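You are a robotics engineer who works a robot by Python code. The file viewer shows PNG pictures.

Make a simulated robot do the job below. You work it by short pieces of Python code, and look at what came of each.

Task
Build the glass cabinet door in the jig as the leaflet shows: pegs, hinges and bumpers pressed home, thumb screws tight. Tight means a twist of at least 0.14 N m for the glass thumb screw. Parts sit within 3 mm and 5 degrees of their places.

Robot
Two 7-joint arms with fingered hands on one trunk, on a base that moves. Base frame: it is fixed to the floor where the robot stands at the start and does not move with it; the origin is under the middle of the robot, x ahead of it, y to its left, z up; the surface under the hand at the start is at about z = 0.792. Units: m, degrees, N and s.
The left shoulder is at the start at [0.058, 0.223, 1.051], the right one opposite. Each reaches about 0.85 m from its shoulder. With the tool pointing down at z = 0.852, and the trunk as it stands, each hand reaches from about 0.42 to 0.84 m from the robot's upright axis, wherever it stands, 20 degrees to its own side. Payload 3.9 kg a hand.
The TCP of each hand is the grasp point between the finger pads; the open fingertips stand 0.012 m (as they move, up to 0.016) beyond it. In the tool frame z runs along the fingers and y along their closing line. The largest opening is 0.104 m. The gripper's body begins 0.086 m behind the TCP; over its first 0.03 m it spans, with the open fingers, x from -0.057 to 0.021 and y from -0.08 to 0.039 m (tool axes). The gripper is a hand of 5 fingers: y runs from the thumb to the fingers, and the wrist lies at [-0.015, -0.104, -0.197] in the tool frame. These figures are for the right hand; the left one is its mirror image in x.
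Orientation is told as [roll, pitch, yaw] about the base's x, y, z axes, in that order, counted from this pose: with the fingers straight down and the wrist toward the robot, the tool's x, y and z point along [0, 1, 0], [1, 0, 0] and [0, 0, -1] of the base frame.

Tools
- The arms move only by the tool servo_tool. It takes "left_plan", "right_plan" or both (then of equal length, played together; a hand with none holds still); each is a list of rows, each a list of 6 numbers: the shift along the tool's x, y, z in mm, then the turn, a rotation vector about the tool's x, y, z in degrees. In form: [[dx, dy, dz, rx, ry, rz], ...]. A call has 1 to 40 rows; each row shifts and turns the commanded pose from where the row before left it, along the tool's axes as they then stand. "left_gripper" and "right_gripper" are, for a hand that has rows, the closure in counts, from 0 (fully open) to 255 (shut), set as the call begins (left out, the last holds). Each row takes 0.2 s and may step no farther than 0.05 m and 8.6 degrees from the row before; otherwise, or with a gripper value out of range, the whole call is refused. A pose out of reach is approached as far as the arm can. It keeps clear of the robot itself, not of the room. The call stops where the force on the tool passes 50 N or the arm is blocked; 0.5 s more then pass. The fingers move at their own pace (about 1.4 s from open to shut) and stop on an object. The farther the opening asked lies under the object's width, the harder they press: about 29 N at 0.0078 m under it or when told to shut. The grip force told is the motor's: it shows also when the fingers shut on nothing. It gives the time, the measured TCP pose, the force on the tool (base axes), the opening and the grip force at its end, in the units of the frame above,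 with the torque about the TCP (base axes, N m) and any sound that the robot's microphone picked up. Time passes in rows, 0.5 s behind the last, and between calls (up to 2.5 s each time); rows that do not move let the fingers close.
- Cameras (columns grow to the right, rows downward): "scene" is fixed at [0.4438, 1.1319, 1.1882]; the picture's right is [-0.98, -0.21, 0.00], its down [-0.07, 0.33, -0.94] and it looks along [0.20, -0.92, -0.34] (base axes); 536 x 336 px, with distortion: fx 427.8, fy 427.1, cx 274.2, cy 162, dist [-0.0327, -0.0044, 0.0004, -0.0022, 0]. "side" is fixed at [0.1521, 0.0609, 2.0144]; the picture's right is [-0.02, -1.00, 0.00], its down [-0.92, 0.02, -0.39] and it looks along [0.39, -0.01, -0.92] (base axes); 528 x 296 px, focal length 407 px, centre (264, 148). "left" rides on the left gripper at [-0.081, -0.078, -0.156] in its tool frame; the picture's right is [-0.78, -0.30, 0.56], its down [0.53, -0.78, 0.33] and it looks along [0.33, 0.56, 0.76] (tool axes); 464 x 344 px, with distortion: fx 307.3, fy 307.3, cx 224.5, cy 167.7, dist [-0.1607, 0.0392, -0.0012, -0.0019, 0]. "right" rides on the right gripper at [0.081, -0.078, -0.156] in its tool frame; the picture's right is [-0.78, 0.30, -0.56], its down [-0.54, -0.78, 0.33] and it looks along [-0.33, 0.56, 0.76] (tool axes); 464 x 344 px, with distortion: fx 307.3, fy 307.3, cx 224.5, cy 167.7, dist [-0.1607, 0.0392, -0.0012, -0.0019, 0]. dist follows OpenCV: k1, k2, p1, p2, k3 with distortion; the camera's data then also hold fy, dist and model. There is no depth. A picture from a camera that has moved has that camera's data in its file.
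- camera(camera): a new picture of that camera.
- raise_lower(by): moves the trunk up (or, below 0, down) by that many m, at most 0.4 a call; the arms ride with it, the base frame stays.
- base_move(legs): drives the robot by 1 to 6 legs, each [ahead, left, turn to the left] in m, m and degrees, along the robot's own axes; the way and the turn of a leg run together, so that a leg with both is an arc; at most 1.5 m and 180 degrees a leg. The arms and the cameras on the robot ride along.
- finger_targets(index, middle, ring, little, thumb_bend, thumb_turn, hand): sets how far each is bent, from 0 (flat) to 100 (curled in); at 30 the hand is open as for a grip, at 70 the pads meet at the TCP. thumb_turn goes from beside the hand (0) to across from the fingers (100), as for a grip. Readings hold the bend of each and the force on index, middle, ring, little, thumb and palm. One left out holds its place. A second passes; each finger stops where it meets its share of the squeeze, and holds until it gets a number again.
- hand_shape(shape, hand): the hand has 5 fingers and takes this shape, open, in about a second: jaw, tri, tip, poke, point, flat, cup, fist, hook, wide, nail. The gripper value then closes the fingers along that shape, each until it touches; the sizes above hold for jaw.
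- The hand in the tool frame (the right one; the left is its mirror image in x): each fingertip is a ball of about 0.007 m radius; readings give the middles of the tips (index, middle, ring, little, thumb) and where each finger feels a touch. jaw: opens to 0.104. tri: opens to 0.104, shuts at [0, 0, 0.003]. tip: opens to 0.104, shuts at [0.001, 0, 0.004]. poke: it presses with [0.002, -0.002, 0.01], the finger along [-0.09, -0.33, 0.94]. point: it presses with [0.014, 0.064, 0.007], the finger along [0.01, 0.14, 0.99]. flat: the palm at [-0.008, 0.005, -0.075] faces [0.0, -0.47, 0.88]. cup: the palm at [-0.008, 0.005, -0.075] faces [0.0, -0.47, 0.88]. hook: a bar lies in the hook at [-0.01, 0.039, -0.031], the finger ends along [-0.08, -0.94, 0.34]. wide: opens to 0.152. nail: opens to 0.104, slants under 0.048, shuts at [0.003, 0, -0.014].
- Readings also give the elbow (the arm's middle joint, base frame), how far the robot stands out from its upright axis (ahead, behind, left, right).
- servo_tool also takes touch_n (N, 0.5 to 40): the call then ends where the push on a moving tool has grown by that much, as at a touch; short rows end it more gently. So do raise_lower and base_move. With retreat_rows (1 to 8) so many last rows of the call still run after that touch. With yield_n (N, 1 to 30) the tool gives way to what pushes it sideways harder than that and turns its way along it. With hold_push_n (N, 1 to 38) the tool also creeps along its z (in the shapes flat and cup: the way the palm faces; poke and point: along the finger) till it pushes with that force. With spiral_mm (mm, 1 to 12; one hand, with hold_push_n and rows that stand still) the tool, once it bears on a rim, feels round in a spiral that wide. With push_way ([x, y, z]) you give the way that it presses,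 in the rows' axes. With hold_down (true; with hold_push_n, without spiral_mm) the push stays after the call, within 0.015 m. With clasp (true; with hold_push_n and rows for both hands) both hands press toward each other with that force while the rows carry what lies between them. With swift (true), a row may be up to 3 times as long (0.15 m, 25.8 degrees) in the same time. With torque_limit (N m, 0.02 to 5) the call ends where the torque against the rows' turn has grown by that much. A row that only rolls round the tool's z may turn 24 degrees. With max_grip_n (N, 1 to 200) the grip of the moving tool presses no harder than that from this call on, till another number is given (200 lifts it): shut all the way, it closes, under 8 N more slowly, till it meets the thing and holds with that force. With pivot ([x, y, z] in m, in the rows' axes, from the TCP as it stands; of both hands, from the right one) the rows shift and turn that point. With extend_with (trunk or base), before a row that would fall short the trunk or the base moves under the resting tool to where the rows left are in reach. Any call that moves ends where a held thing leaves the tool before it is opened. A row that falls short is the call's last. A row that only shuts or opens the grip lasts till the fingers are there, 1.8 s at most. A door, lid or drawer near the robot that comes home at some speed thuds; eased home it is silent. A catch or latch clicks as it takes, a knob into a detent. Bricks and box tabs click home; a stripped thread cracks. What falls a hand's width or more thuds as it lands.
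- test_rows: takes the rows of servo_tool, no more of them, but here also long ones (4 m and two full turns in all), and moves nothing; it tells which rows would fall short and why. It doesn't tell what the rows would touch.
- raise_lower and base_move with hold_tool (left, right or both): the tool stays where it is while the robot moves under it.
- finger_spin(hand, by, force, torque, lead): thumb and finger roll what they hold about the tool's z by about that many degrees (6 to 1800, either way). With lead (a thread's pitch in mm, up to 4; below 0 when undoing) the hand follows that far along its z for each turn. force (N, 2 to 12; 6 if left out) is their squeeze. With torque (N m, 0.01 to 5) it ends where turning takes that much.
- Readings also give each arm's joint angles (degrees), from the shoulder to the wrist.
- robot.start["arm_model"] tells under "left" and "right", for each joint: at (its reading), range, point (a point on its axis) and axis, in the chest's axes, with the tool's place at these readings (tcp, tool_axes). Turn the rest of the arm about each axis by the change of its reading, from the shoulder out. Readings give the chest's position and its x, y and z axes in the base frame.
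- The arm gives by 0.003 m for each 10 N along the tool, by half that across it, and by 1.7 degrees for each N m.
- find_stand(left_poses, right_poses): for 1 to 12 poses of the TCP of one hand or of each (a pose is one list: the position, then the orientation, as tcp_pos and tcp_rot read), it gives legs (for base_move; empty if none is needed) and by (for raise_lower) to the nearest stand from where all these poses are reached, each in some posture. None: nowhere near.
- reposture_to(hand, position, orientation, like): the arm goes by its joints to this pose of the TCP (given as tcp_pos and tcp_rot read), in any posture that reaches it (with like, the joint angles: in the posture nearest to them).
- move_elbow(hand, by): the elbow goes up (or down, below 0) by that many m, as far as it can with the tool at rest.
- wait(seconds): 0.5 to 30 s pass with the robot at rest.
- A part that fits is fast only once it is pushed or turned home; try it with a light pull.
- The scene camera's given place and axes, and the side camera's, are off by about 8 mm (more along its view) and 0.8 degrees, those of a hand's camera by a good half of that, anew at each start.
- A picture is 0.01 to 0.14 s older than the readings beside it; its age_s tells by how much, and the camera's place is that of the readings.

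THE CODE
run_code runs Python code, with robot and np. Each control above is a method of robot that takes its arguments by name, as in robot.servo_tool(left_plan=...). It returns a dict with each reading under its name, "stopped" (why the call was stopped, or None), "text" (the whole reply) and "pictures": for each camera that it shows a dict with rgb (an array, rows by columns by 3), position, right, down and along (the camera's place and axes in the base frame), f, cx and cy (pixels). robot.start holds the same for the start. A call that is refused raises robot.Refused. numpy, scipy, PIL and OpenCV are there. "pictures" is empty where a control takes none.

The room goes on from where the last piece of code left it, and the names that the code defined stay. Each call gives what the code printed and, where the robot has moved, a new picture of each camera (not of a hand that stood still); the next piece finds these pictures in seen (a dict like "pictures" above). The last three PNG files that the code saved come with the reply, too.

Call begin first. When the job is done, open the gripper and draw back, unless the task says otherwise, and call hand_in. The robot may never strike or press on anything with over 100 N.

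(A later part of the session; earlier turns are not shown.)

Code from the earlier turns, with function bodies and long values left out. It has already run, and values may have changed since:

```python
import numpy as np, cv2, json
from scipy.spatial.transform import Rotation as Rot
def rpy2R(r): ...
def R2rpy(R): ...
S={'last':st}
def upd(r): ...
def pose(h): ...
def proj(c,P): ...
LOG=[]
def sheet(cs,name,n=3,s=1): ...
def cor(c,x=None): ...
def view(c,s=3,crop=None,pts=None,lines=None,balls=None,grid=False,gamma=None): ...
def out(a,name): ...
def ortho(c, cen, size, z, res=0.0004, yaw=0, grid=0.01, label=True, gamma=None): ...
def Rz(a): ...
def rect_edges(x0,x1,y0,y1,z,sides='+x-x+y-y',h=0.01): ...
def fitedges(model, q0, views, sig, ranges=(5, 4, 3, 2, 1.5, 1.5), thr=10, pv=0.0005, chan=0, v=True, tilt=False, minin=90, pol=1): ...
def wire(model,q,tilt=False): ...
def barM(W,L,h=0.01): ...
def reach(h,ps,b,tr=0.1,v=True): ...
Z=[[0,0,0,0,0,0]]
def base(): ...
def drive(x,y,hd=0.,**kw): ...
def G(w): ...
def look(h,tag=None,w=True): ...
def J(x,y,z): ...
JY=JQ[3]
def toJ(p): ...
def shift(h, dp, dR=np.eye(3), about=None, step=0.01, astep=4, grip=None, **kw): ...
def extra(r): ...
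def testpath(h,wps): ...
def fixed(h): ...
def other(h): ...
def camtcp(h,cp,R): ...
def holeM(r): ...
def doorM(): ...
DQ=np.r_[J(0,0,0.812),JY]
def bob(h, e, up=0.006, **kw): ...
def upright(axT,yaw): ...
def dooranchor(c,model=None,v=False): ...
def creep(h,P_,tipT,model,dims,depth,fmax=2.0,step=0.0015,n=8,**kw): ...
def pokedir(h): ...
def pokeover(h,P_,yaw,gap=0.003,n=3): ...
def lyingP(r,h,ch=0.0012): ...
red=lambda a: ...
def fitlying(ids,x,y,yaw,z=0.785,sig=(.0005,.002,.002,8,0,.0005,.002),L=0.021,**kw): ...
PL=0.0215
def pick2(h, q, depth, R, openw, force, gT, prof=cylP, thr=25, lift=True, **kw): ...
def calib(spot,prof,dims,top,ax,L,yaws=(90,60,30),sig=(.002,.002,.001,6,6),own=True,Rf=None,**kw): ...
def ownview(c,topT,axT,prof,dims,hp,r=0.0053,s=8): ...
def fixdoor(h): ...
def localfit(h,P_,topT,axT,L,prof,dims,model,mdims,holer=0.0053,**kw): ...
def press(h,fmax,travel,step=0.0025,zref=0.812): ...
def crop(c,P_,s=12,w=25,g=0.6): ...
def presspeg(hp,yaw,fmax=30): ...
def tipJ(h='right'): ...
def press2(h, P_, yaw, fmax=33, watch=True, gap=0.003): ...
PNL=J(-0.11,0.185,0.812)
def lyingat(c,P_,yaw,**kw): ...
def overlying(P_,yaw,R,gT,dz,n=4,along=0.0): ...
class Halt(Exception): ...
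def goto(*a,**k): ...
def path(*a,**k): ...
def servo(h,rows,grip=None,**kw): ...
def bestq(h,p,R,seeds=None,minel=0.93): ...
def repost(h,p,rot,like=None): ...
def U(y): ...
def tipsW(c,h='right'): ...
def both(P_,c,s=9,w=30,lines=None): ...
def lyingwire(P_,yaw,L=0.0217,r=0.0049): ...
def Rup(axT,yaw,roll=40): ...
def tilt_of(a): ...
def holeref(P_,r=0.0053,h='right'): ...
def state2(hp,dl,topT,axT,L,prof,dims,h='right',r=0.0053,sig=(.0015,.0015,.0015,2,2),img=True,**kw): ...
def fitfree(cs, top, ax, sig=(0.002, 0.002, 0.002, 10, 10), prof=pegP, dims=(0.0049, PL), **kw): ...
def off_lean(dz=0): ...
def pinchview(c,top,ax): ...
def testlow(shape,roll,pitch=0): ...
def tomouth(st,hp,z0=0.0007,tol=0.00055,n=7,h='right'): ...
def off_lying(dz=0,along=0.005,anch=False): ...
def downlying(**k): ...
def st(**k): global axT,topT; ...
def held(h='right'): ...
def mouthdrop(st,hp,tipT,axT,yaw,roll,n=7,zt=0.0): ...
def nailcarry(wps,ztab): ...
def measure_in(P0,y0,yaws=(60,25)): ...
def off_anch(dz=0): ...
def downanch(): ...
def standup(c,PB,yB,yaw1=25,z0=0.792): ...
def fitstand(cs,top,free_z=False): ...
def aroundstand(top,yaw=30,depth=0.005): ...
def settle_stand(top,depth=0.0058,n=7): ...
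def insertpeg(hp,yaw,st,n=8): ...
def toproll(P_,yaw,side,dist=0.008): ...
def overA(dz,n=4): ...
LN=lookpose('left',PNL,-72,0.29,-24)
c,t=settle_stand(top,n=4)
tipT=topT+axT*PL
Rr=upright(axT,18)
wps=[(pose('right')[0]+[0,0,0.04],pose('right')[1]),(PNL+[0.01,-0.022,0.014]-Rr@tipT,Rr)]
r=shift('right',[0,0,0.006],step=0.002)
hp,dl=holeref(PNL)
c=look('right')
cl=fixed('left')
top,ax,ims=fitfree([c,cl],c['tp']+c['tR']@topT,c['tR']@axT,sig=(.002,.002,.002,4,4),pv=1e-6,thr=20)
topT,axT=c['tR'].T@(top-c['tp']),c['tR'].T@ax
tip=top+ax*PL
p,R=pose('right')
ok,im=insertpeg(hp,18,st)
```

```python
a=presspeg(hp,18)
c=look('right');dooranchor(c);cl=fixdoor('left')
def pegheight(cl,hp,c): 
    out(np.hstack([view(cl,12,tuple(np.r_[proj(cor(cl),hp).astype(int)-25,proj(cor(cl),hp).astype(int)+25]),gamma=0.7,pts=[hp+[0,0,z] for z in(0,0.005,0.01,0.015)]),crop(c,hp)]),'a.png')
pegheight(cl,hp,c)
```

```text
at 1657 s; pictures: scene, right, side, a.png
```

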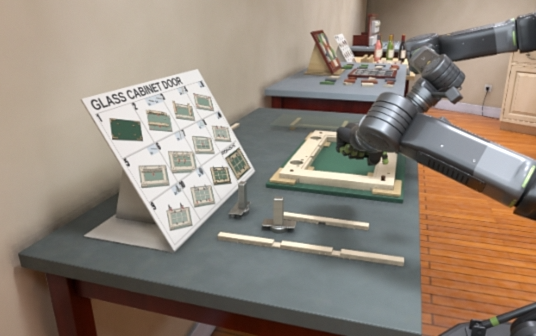

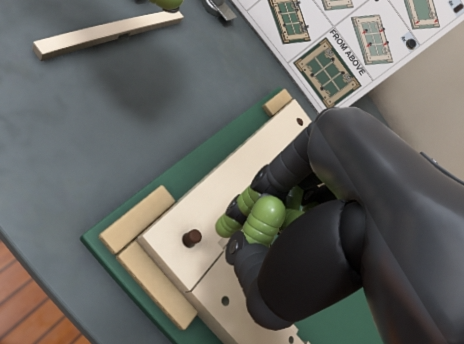

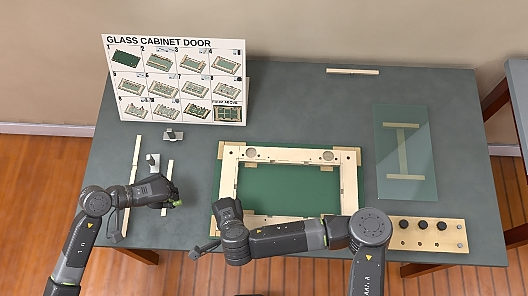

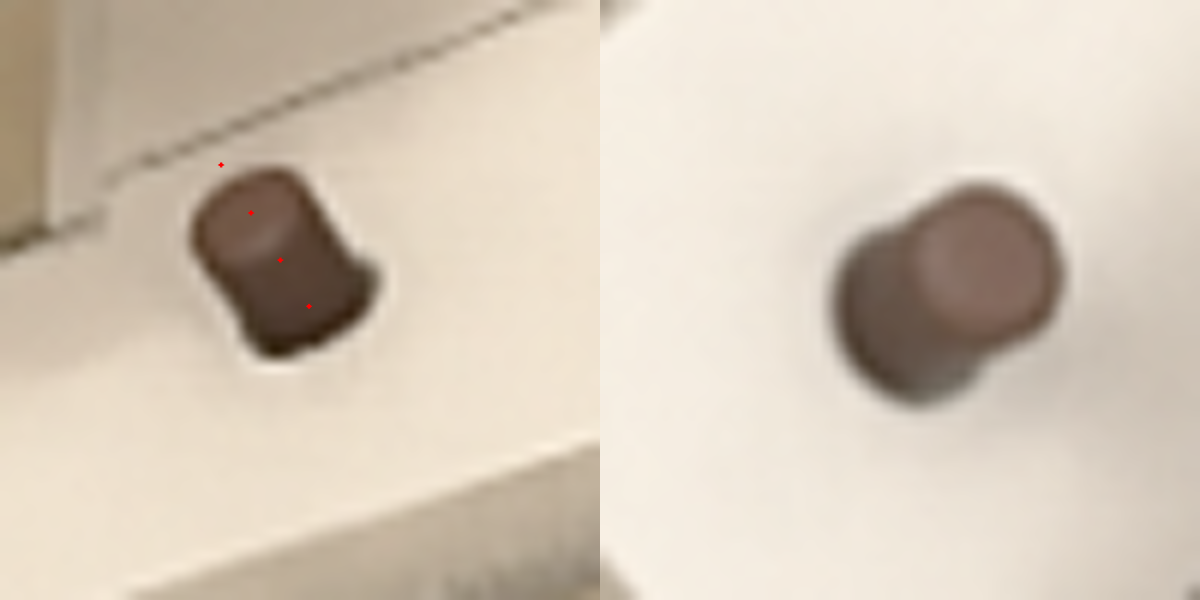

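```python
def press3(h,fmax,travel,step=0.002,zref=0.812,stop=None):
    log=[];T=lambda r:pose(h)[0]+pose(h)[1]@np.array(r[h+'_fingertips'][0])
    t0=np.mean([T(upd(robot.wait(seconds=0.5))) for i in range(2)],0);e=np.zeros(2);heard=[]
    for i in range(int(travel/step)):
        r=shift(h,np.r_[np.clip(e*0.5,-0.001,0.001),-step],step=step/2)
        if r['stopped']: print('STOPPED',r['stopped'])
        ex=extra(r);r=upd(robot.wait(seconds=0.5));ex.update(extra(r));t=T(r);F=r[h+'_mean force'];e=(t0-t)[:2]
        log.append('%.1fmm/%.0fN(%.0f,%.0f)%s'%((t[2]-0.007-zref)*1000,F[2],*(-e*1000),ex or ''))
        if 'heard' in ex: heard.append(ex['heard'])
        if F[2]>fmax or (stop and heard and F[2]>stop): break
    print('  press',' '.join(log),F);return heard
def press2(h,P_,yaw,fmax=33,watch=True,gap=0.003,stop=None):
    if pokeover(h,P_,yaw,gap=gap) is None: return None
    for k in range(4):
        press(h,2.0,0.016,step=0.002)
        c,t=tipJ(h);e=toJ(P_)[:2]*1000-t[:2];print('  contact off',e.round(1),t)
        if np.linalg.norm(e)<1.6 or k==3: break
        shift(h,[0,0,0.008],step=0.004);shift(h,Rz(JY)@np.r_[e*0.001*0.9,0])
    press3(h,fmax,0.05,stop=stop)
    c,t=tipJ(h);print('  end',t,S['last'][h+'_mean force'])
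    a1=crop(fixed(other(h)),P_,s=10,w=22,g=0.8) if watch else None
    r=shift(h,[0,0,0.045],step=0.006);print(extra(r))
    return np.hstack([a1,crop(fixed(other(h)),P_,s=10,w=22,g=0.8)]) if watch else None
a=press2('right',hp+[0.0003,0.0003,0.011],25)
out(a,'a.png')
```

```text
finger off [-0.1 -0.5  0.1]
  press 11.6mm/-0N 11.3mm/1N 9.5mm/3N at [-110.2  185.4] [0.24, -0.55, 2.53]
  contact off [1.2 0.6] [-111.2  184.9  828.3]
  HEARD snap
  press 7.0mm/3N(0,0) 7.4mm/5N(1,0) 6.8mm/7N(1,0) 4.3mm/9N(-2,-0) 4.9mm/13N(-5,1) 4.2mm/15N(-0,3) 4.1mm/18N(-2,2) 2.2mm/18N(-2,-0) -1.5mm/18N(-2,1){'heard': 'snap'} -2.1mm/18N(12,-0) -2.7mm/17N(12,0) -2.3mm/22N(11,0) -1.6mm/25N(11,1) -2.3mm/26N(11,1) -2.0mm/30N(11,1) -2.3mm/35N(7,-1) [13.72, 3.46, 34.58]
  end [-102.   185.3  817.6] [13.55, 3.92, 34.53]
{}
at 1697 s; pictures: scene, right, side, a.png
```

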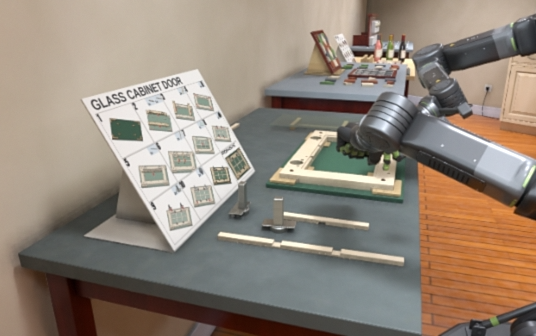

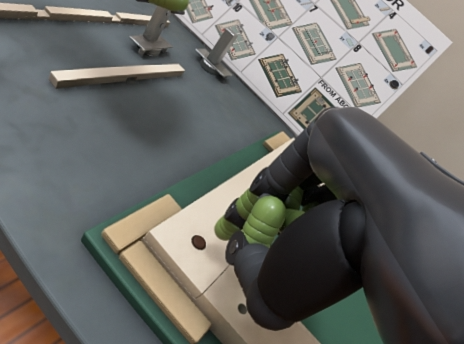

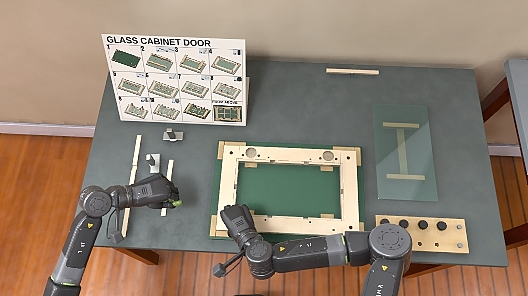

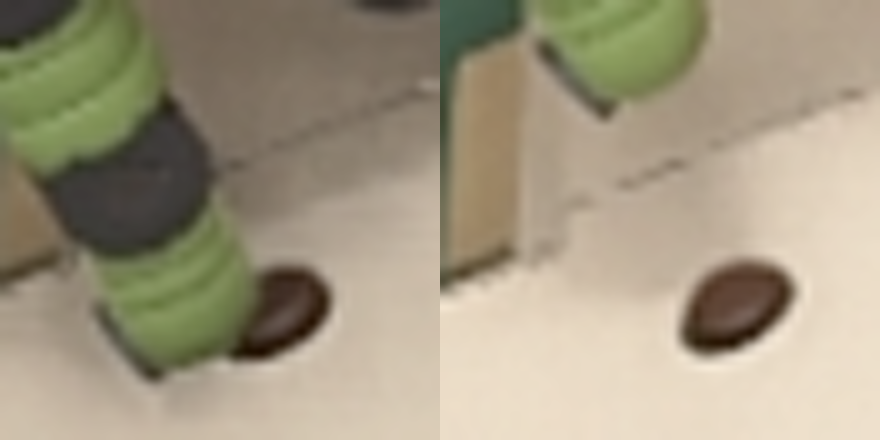

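```python
a0=crop(fixed('left'),hp+[0,0,0.002],s=10,w=22,g=0.8)
_p3=press3
press3=lambda h,fmax,travel,stop=None: press(h,fmax,travel)
a=press2('right',hp+[0,0,0.002],25,fmax=29)
press3=_p3
out(np.hstack([a0,a]),'a.png')
```

```text
finger off [ 0.5 -1.1 -1.1]
  press 1.5mm/-0N 1.7mm/0N -0.4mm/3N at [-108.6  184.2] [0.2, 0.01, 3.22]
  contact off [-0.3  0. ] [-110.   185.1  820. ]
  press 0.2mm/6N 0.9mm/8N -1.0mm/13N -0.8mm/16N -1.0mm/20N -1.2mm/24N -1.2mm/29N -1.3mm/32N at [-106.4  188.1] [-1.43, -2.14, 31.64]
  end [-107.1  187.6  817.5] [-1.5, -2.78, 31.79]
{}
at 1721 s; pictures: scene, right, side, a.png
```

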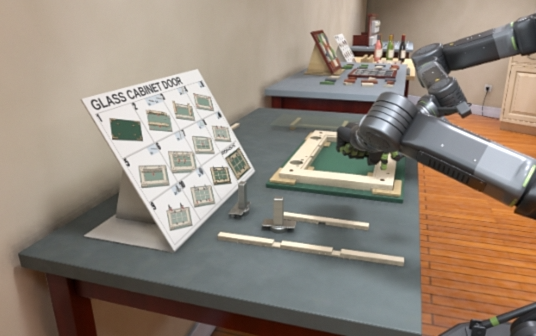

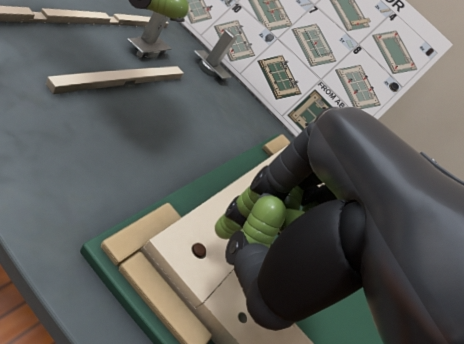

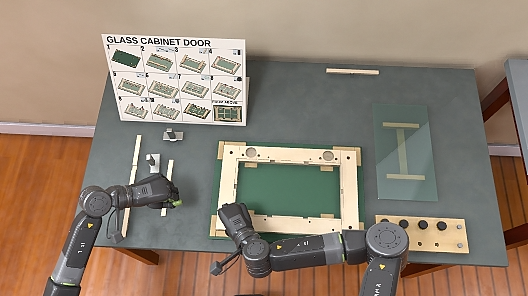

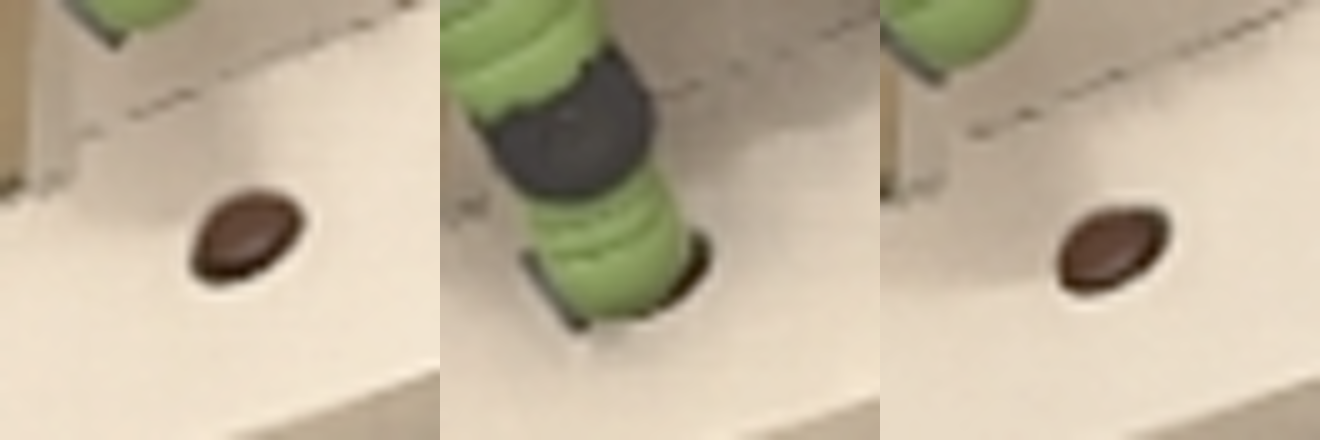

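```python
goto('right',[0.50,0.08,0.90],[0,0,25],v=False)
upd(robot.hand_shape(shape='fist',hand='right'))
goto('left',[0.48,0.36,0.97],[0,-15,-60],v=False)
drive(0.05,0.10)
NO={'L':J(0,0.1635,0.808),'R':J(0,-0.1635,0.808),'NL':J(-0.0885,0.0533,0.808),'NR':J(-0.0885,-0.0533,0.808),'FL':J(0.0885,0.0533,0.808),'FR':J(0.0885,-0.0533,0.808)}
def topview(h,P_,yaw,dist=0.2,tag=None):
    # camera straight above P_
    s=1 if h=='right' else -1
    R=rpy2R([0,0,yaw]);d=np.array([0.12*s,0.42,0.9]);d/=np.linalg.norm(d);a=R@d;b=np.array([0,0,-1.]);v=np.cross(a,b)
    R=Rot.from_rotvec(v/np.linalg.norm(v)*np.arctan2(np.linalg.norm(v),a@b)).as_matrix()@R
    p,R=camtcp(h,np.array(P_)+[0,0,dist],R);return p,R
nids={}
for k in('L','R'):
    p,R=topview('right',NO[k],30,0.215);print(k,p.round(3),R2rpy(R).round(0))
    goto('right',p,R,v=False);c=look('right');nids[k]=c['id']
q=fitedges(doorM,DQ,list(nids.values()),[.002,.002,0,.5],pv=0.0007)
ims=[]
for k,i in nids.items():
    c=LOG[i];dooranchor(c);ims.append(ortho(c,NO[k][:2],(0.04,0.04),0.808,res=0.00006,yaw=JY,grid=0.005))
out(np.hstack(ims),'a.png');sheet([LOG[i] for i in nids.values()],'b.png',2,2)
```

```text
base [0.0455 0.1041 0.    ] None {}
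L [0.586 0.063 0.869] [-8. 25. 28.]
R [ 0.563 -0.263  0.869] [-8. 25. 28.]
fit [ 0.5186 -0.0185  0.812  -4.0552] n [123, 99] med 0.23 offs [0.8 0.7]
at 1733 s; pictures: scene, right, left, side, a.png, b.png
```

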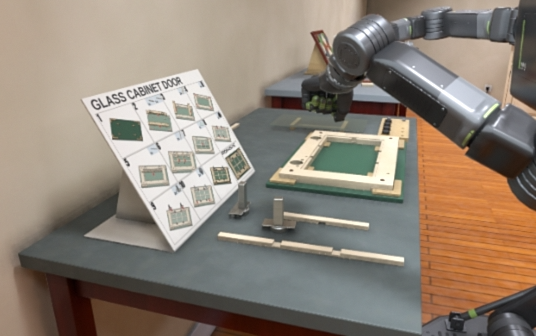

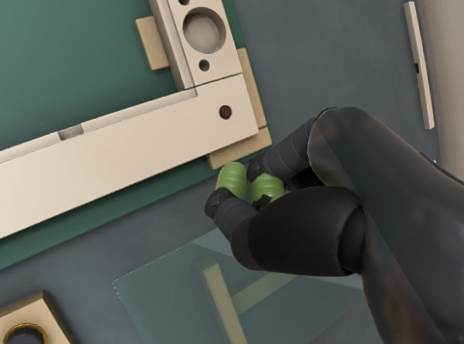

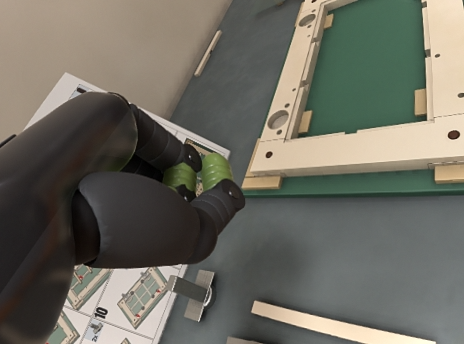

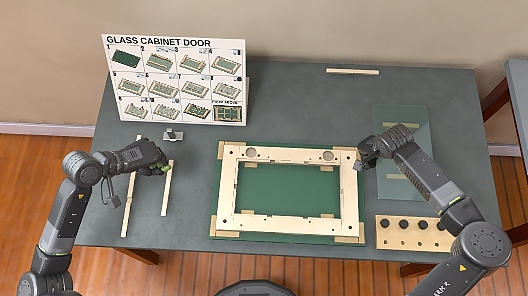

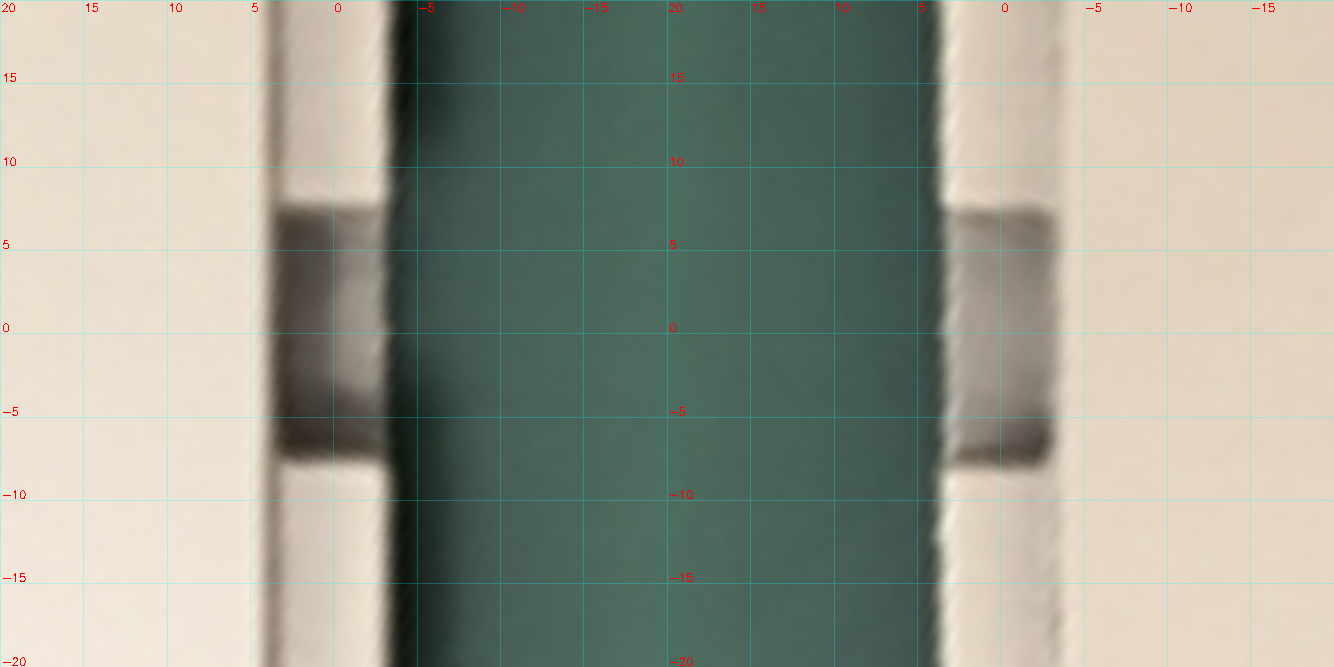

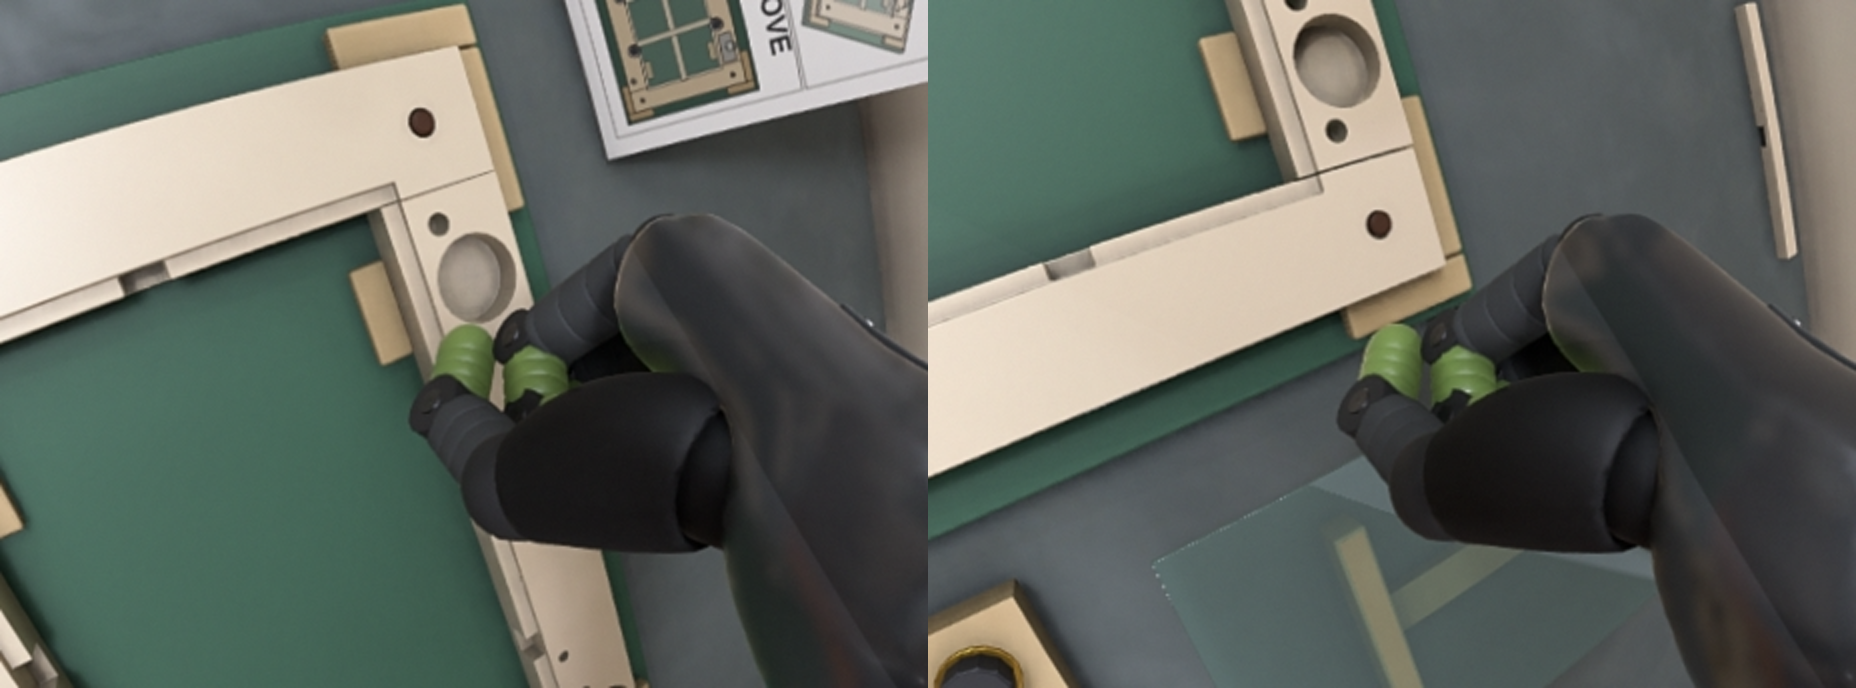

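```python
goto('right',[0.48,-0.25,0.93],[0,0,30],v=False)
drive(0.05,0.25)
QL=np.array([0.552,0.474,0.79,87.4,0.00675,0.165]);bids=[]
for P_,yw,d in(([0.552,0.474,0.79],-60,0.33),([0.50,0.44,0.79],-30,0.26),([0.62,0.45,0.79],-80,0.26)):
    p,R=topview('left',P_,yw,d);print(p.round(3),R2rpy(R).round(0))
    if goto('left',p,R,v=False,soft=True) is None: continue
    c=look('left');bids.append(c['id'])
QL=fitedges(barM,QL,bids,[.004,.004,.0005,1.5,.001,.003])
QC1=fitedges(barM,[0.538,0.359,0.79,87.4,0.00675,0.091],bids,[.004,.004,.0005,1.5,.001,.003])
sheet([view(LOG[i],2,lines=wire(barM,QL)+wire(barM,QC1)) for i in bids],'a.png',2)
```

```text
!! off by 5.5 mm 0.2 deg {}
base [0.0494 0.2553 0.2   ] None {}
[0.64  0.513 0.972] [  8.  25. -58.]
[0.557 0.518 0.902] [  8.  25. -28.]
[0.716 0.456 0.902] [  8.  25. -78.]
fit [ 0.553   0.4715  0.79   87.3168  0.0068  0.1656] n [94, 63, 46] med 0.07 offs [0.1 0.1 0.1]
fit [ 0.5384  0.3589  0.79   86.0309  0.0068  0.0912] n [27, 29, 21] med 0.06 offs [0.1 0.  0.2]
at 1744 s; pictures: scene, right, left, side, a.png
```

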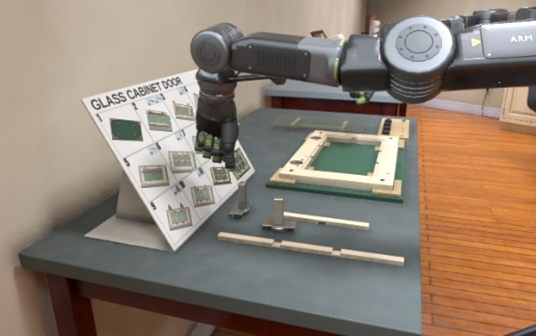

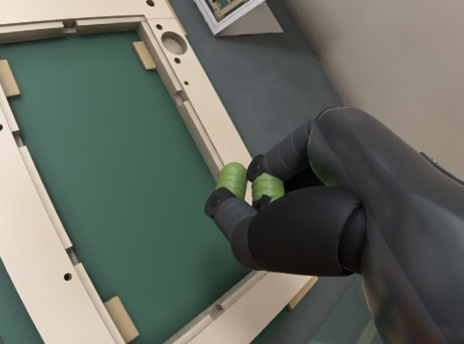

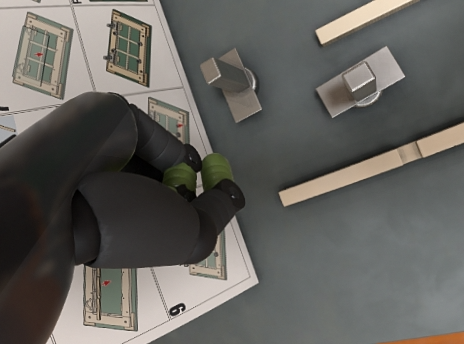

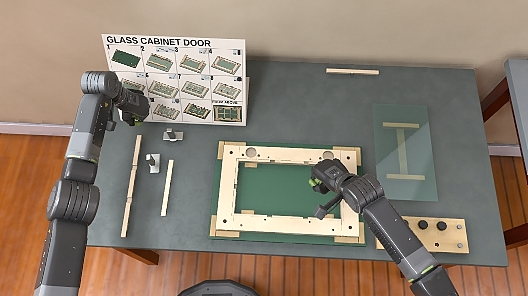

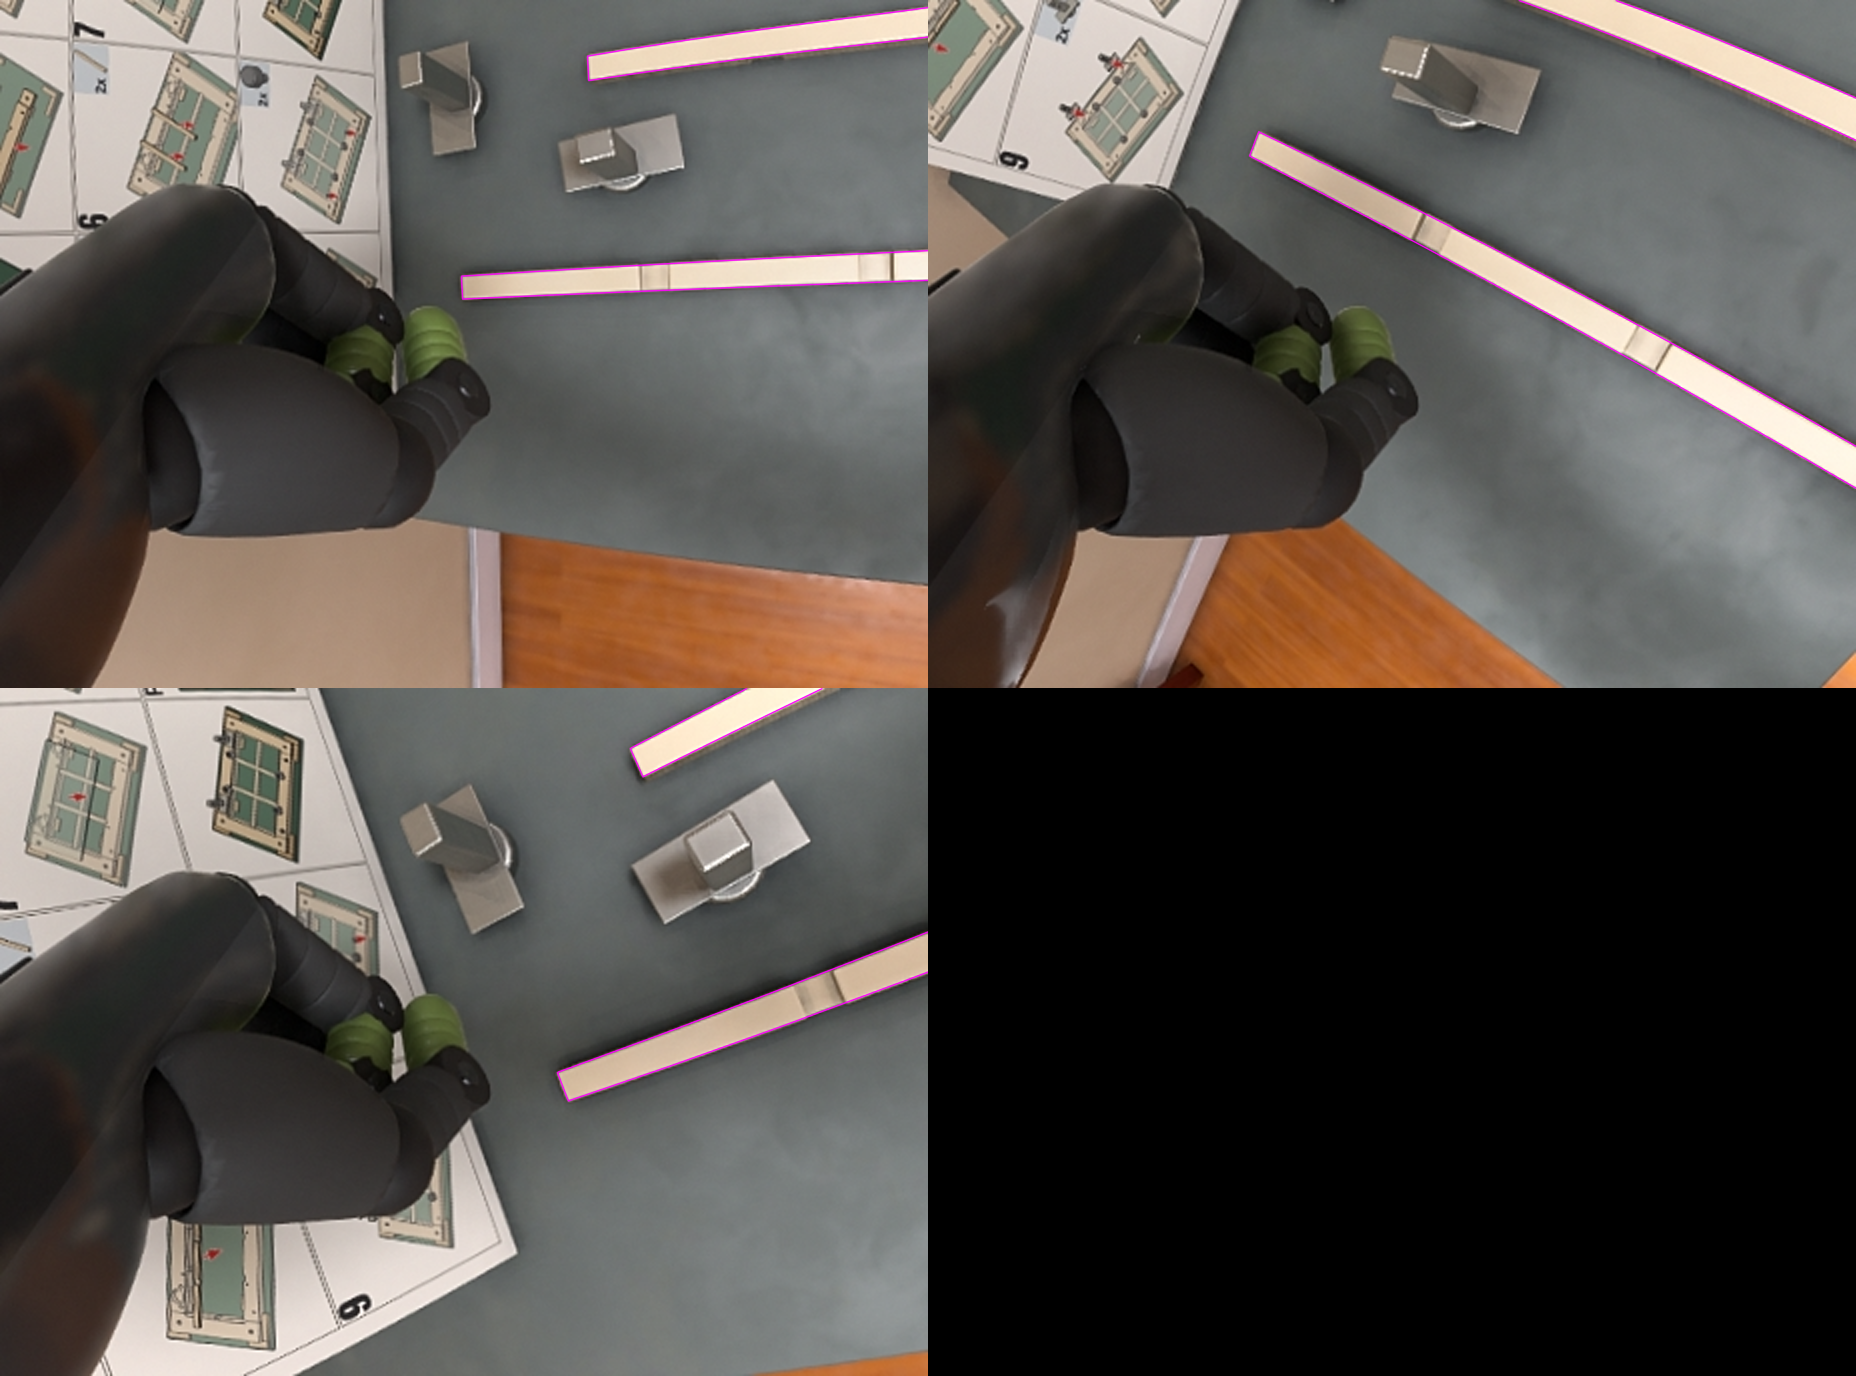

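```python
p,R=topview('left',[0.41,0.43,0.79],-60,0.26);goto('left',p,R,v=False);c=look('left');bids.append(c['id'])
QL=fitedges(barM,QL,bids,[.004,.004,.0005,1.5,.001,.003])
QC1=fitedges(barM,QC1,bids,[.004,.004,.0005,1.5,.001,.003])
out(view(c,2,lines=wire(barM,QL)+wire(barM,QC1)),'a.png')
psiL=QL[3]-180
goto('left',[0.53,0.48,0.89],[0,0,psiL],v=False)
upd(robot.hand_shape(shape='nail',hand='left'));r=servo('left',Z*7,G(0.025));print(r['left_fingertips'],r['left_joint angles'])
print(reach('left',[[*QL[:3],0,0,psiL],[0.518,-0.018,0.80,0,0,-4]],list(base()),v=False),reach('left',[[0.518,-0.018,0.80,0,0,-4]],[0.05,-0.1,0],v=False),reach('left',[[0.518,-0.018,0.80,0,0,-4]],[0.02,0.0,0],v=False))
```

```text
fit [ 0.5524  0.4716  0.79   87.3097  0.0068  0.1663] n [94, 62, 45, 30] med 0.08 offs [0.2 0.1 0.1 0.3]
fit [ 0.5384  0.359   0.7899 85.989   0.0068  0.0912] n [27, 29, 21, 37] med 0.05 offs [0.2 0.1 0.2 0.1]
[[-0.002, 0.0199, -0.014], [0.0091, -0.0048, -0.0475], [0.0255, -0.006, -0.0549], [0.0377, -0.0079, -0.0607], [-0.0015, -0.021, -0.015]] [46.9, 34.6, -23.5, 86.1, -97.6, 100.9, 117.5]
[  44. -135.] [34.] [39.]
at 1753 s; pictures: scene, left, side, a.png
```

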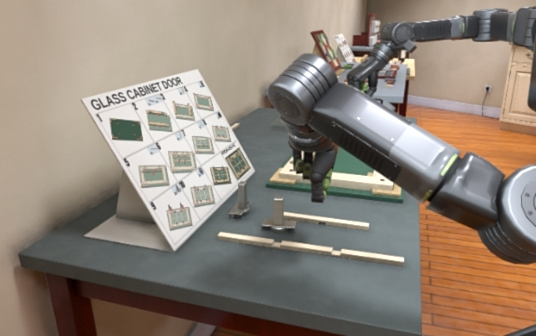

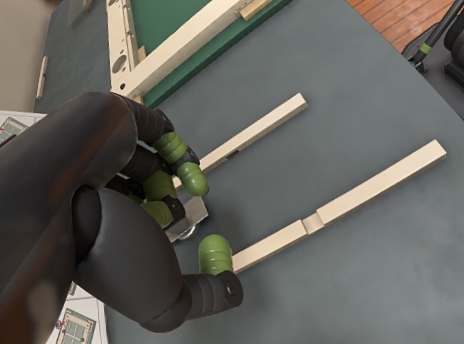

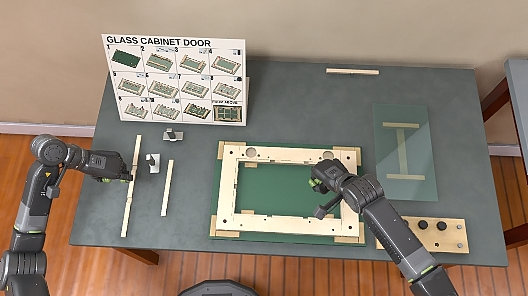

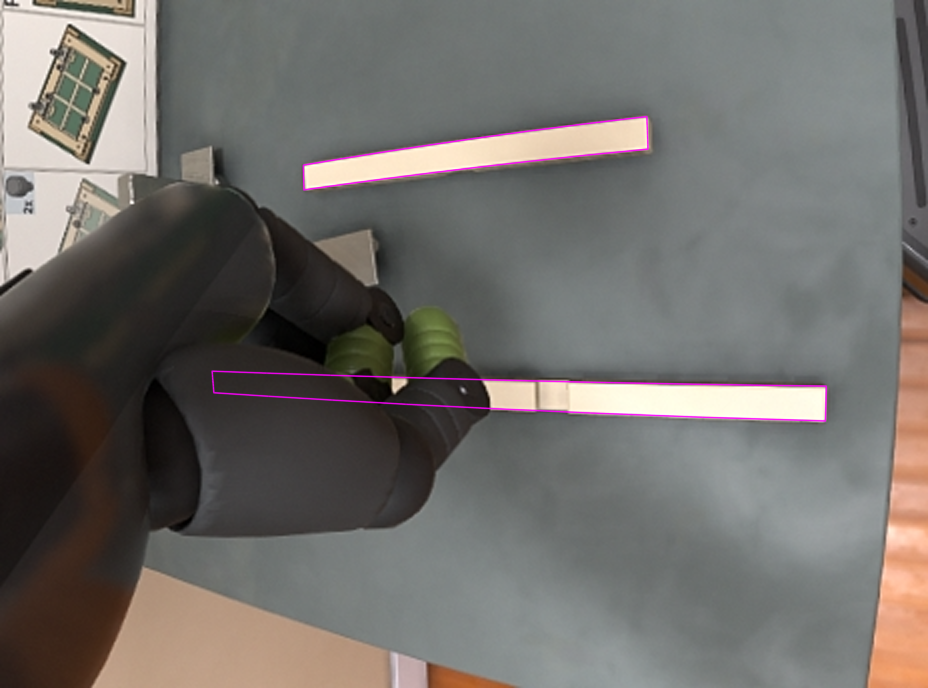

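```python
for b in([0.05,0.1,0],[0.05,0.05,0],[0.08,0.05,0],[0.08,0.0,0],[0.05,0.0,0],[0.1,-0.05,0]):
    print(b,reach('left',[[*QL[:2],0.775,0,0,psiL],[0.50,0.25,0.87,0,0,-50],[0.518,-0.018,0.79,0,0,-4],[*QC1[:2],0.775,0,0,-94],[0.522,0.035,0.79,0,0,-94]],b,v=False))
reach('left',[[*QL[:2],0.775,0,0,psiL],[0.518,-0.018,0.79,0,0,-4]],[0.07,0.02,0])
```

```text
[0.05, 0.1, 0] [35. 31. 23. 42. 37.]
[0.05, 0.05, 0] [34. 32. 32. 38. 44.]
[0.08, 0.05, 0] [34. 26. 32. 41. 48.]
[0.08, 0.0, 0] [32. 29. 33. 37. 55.]
[0.05, 0.0, 0] [-8. 35. 37. 35. 51.]
[0.1, -0.05, 0] [12. 29. 30. 34. 49.]
left [0.5523793865756976, 0.4715907974344706, 0.775, 0, 0, -92.69027037279352] margin 34 [  79.   49. -113.   36.  -32.   80.   59.] [0.31 0.48 1.1 ]
left [0.518, -0.018, 0.79, 0, 0, -4] margin 34 [ 71.  14. -98. 100.  29. -81.  91.] [0.39 0.3  1.04]
at 1753 s; pictures: none, as the robot has not moved
```

```python
goto('left',[0.53,0.48,0.95],[0,0,-80],v=False)
drive(0.075,0.05)
NTL=np.array([-0.0015,-0.0005,-0.0138])
Rb=rpy2R([0,0,psiL]);goto('left',[0.53,0.46,0.93],Rb,v=False);goto('left',QL[:3]+[0,0,0.03]-Rb@NTL,Rb)
print(S['last']['left_joint angles'],S['last']['left_elbow'])
Rc=rpy2R([0,0,JY]);PC=J(0,0,0.82)
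WL=[(QL[:3]+[0,0,0.09]-Rb@NTL,Rb),(np.array([0.51,0.33,0.866]),Rb),(np.array([0.50,0.15,0.866]),rpy2R([0,0,-45])),(PC+[0,0,0.03]-Rc@NTL,Rc),(PC-[0,0,0.015]-Rc@NTL,Rc)]
print(testpath('left',WL)[:400])
c=look('left');out(view(c,2,lines=wire(barM,QL)),'a.png')
```

```text
base [0.0806 0.0506 0.4   ] None {}
  !! off by 4.2 mm 0.3 deg {}
left pos [0.5566, 0.4673, 0.8048] rot [0.2, -0.2, -93.0] F [0.6, -0.1, -0.7] T [-0.04, 0.01, -0.01] w 0.0257 gf 0.1 ff [0.0, 0.0, 0.0, 0.1, 0.0, 0.1] stopped None {}
  !! off by 4.8 mm 0.4 deg {}
[51.0, 48.6, -35.3, 54.1, -86.3, 96.2, 80.8] [0.278, 0.5119, 1.0162]
left hand would fall short: row 14, 15, 16, 17 (row 14: joint 5, 7 at its end (1 is at the shoulder); short by 0.025 m and 6.0 degrees; another posture of the arm reaches the last pose; with extend_with the robot looks for a place from which the rows are in reach)
left fingertips at the last pose, as now bent (base frame): [[0.539, -0.017, 0.804], [0.516, -0.004, 0.837], [0.514, 0.012, 0.845], [0.
at 1760 s; pictures: scene, right, left, side, a.png
```

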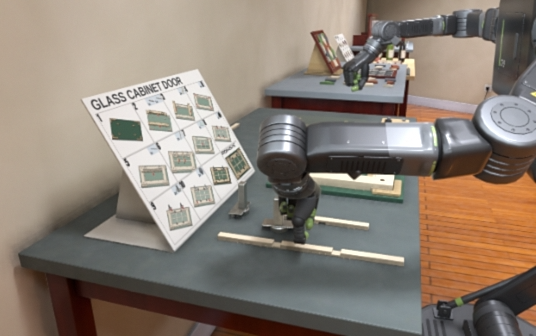

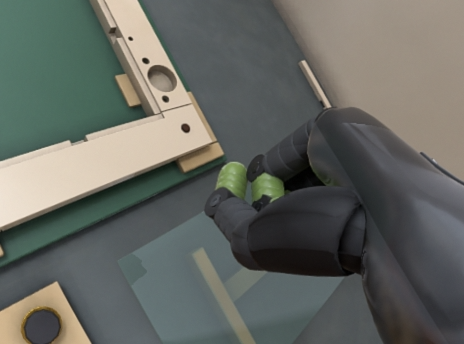

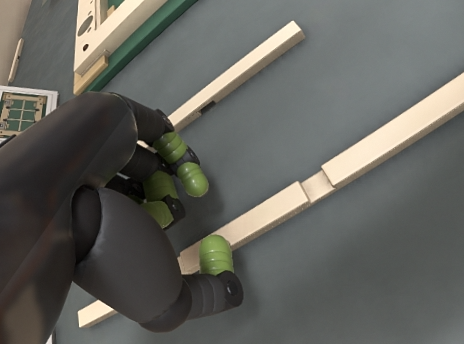

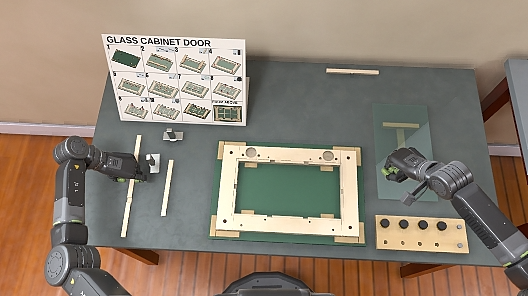

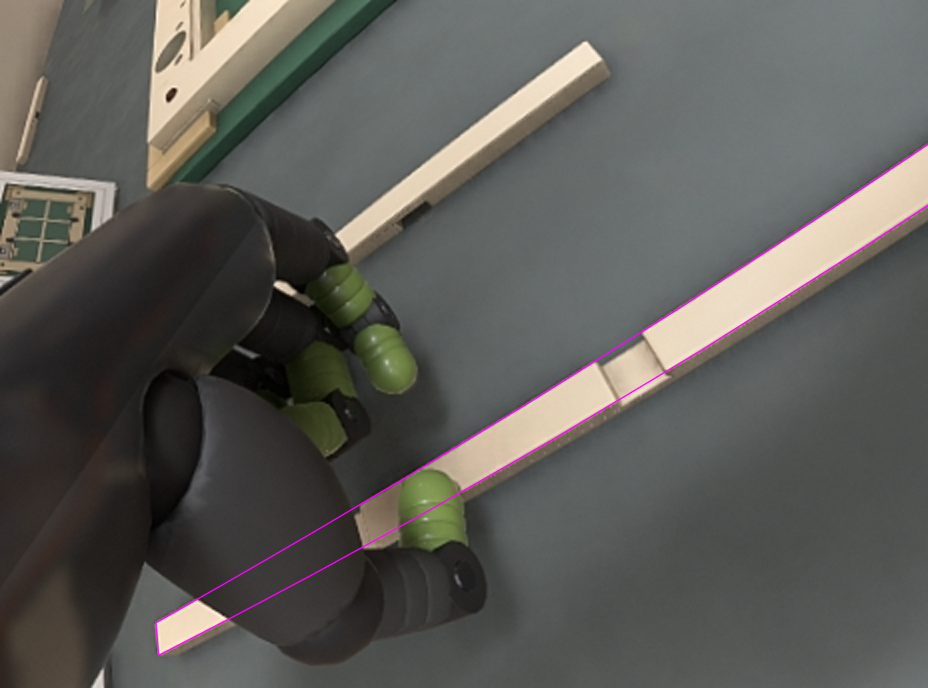

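```python
goto('left',[0.50,0.44,0.98],[0,0,-75],v=False)
q0=np.array(S['last']['left_joint angles']);print(q0)
sc,q,el=bestq('left',[0.50,0.42,0.98],[0,0,-70],seeds=[[q0[0],q0[1],q0[2],q0[3],q0[4]+180,-q0[5],q0[6]-180]]);print(sc,q,el)
repost('left',[0.50,0.42,0.98],[0,0,-70],like=q)
goto('left',[0.53,0.46,0.92],Rb,v=False);goto('left',QL[:3]+[0,0,0.03]-Rb@NTL,Rb)
print(S['last']['left_joint angles'],S['last']['left_elbow'])
print(testpath('left',WL)[:300])
```

```text
[ 46.8  67.8 -23.4  91.2 -73.7  93.6 122.9]
31.31681420963497 [ 48.9318  72.1518 -31.9939  96.3143 108.4856 -83.6832 -51.5608] [0.1929 0.5831 1.095 ]
left pos [0.5008, 0.4202, 0.9804] rot [0.2, 0.0, -70.0] F [0.9, -0.7, -0.2] T [-0.02, 0.01, 0.01] w 0.0257 gf 0.1 ff [0.0, 0.0, 0.0, 0.0, 0.0, 0.0] stopped None {}
[49.6, 71.3, -30.4, 96.2, 107.8, -85.3, -50.7] [0.1959, 0.5804, 1.0844]
left pos [0.5515, 0.4721, 0.8071] rot [0.0, 0.0, -92.7] F [0.5, 0.4, 0.0] T [-0.04, 0.03, 0.02] w 0.0257 gf 0.0 ff [0.0, 0.0, 0.0, 0.0, 0.1, 0.0] stopped None {}
[51.5, 50.6, -38.1, 55.3, 96.4, -95.2, -98.5] [0.2704, 0.5209, 1.0182]
every row is in reach
left fingertips at the last pose, as now bent (base frame): [[0.54, -0.02, 0.805], [0.517, -0.008, 0.838], [0.515, 0.009, 0.846], [0.515, 0.021, 0.852], [0.5, -0.018, 0.806]]
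at 1770 s; pictures: scene, left, side
```

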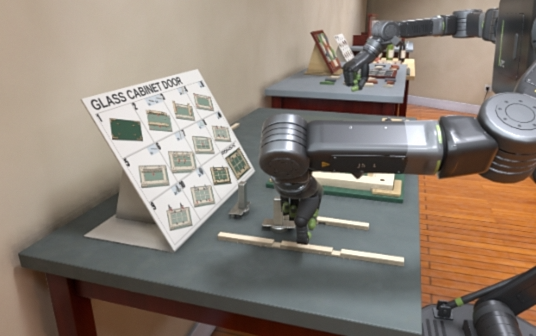

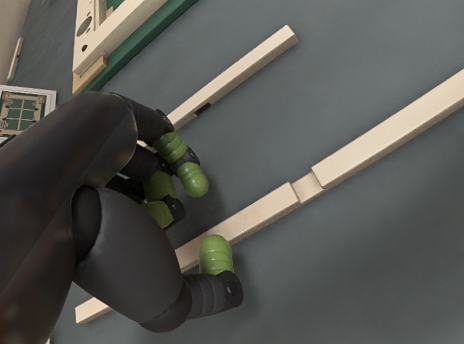

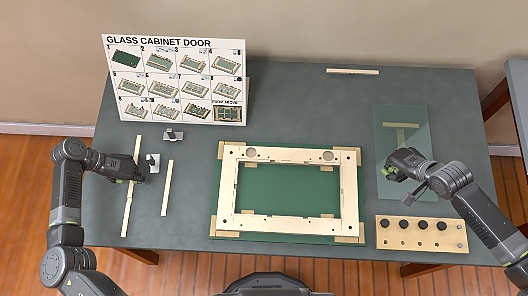

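```python
def longM(W=0.0068,L=0.1663):
    E=[]
    for a,b in((-L,-0.061),(-0.0456,0.0456),(0.061,L)): E+=rect_edges(-W,W,a,b,0,'+x-x',0.01)
    E+=rect_edges(-W,W,-L,L,0,'+y-y',0.01)
    E+=rect_edges(-W,W,-0.0456,0.0456,0,'+y-y',0.005)+rect_edges(-W,W,0.061,L,0,'-y',0.005)+rect_edges(-W,W,-L,-0.061,0,'+y',0.005)
    return E
def crossM(W=0.0068,L=0.0912): return barM(W,L)
def nailover(h,model,q,gN,dz=0.0025,n=4):
    # q = pose of the bar's top face; tips end dz over that face
    for i in range(n+1):
        c=look(h);qq=fitedges(model,q[:4],[c['id']],[.002,.002,0,.7],pv=1e-6,v=False,ranges=(4,3,2,1.5));e=qq[:3]+[0,0,dz]-(c['tp']+c['tR']@gN)
        ey=(qq[3]-R2rpy(c['tR'])[2]+90)%180-90;print('  off',(c['tR'].T@e*1000).round(1),'yaw',round(ey,2))
        if (i>0 and np.abs(e[:2]).max()<0.001 and abs(e[2])<0.0015) or i==n: return c,qq
        if i==0: shift(h,[0,0,0],dR=Rz(ey))
        r=bob(h,e*(1 if i==0 else 0.7),up=0.004,**({'touch_n':2} if i==0 else {}))
        if r['stopped']: raise Halt(r['stopped'])
def naildown(h):
    for i in range(9):
        shift(h,[0,0,-0.001],step=0.0005);r=upd(robot.wait(seconds=0.5))
        if r[h+'_mean force'][2]>1.2 or max(r[h+'_finger forces'])>0.8: break
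    print('  down',r[h+'_tcp_pos'],r[h+'_mean force'],r[h+'_finger forces'],r.get(h+'_touch'))
c,qq=nailover('left',longM,QL,NTL)
naildown('left');c=look('left')
out(view(c,3,lines=wire(longM,qq),balls=[(x,0.007) for x in tipsW(c,'left')]),'a.png')
```

```text
off [ 2.3 -0.2 27.6] yaw 0.01
  off [-1.5 -1.2  0.2] yaw -0.04
  off [-1.2 -0.8 -0.7] yaw 0.01
  off [ 0.1 -0.2  0.7] yaw -0.03
  down [0.5535, 0.4721, 0.7734] [-0.71, -0.09, 2.44] [2.3, 0.0, 0.1, 0.0, 0.0, 0.0] [[-0.0062, 0.0145, -0.0069], None, None, None, None]
at 1788 s; pictures: scene, left, side, a.png
```

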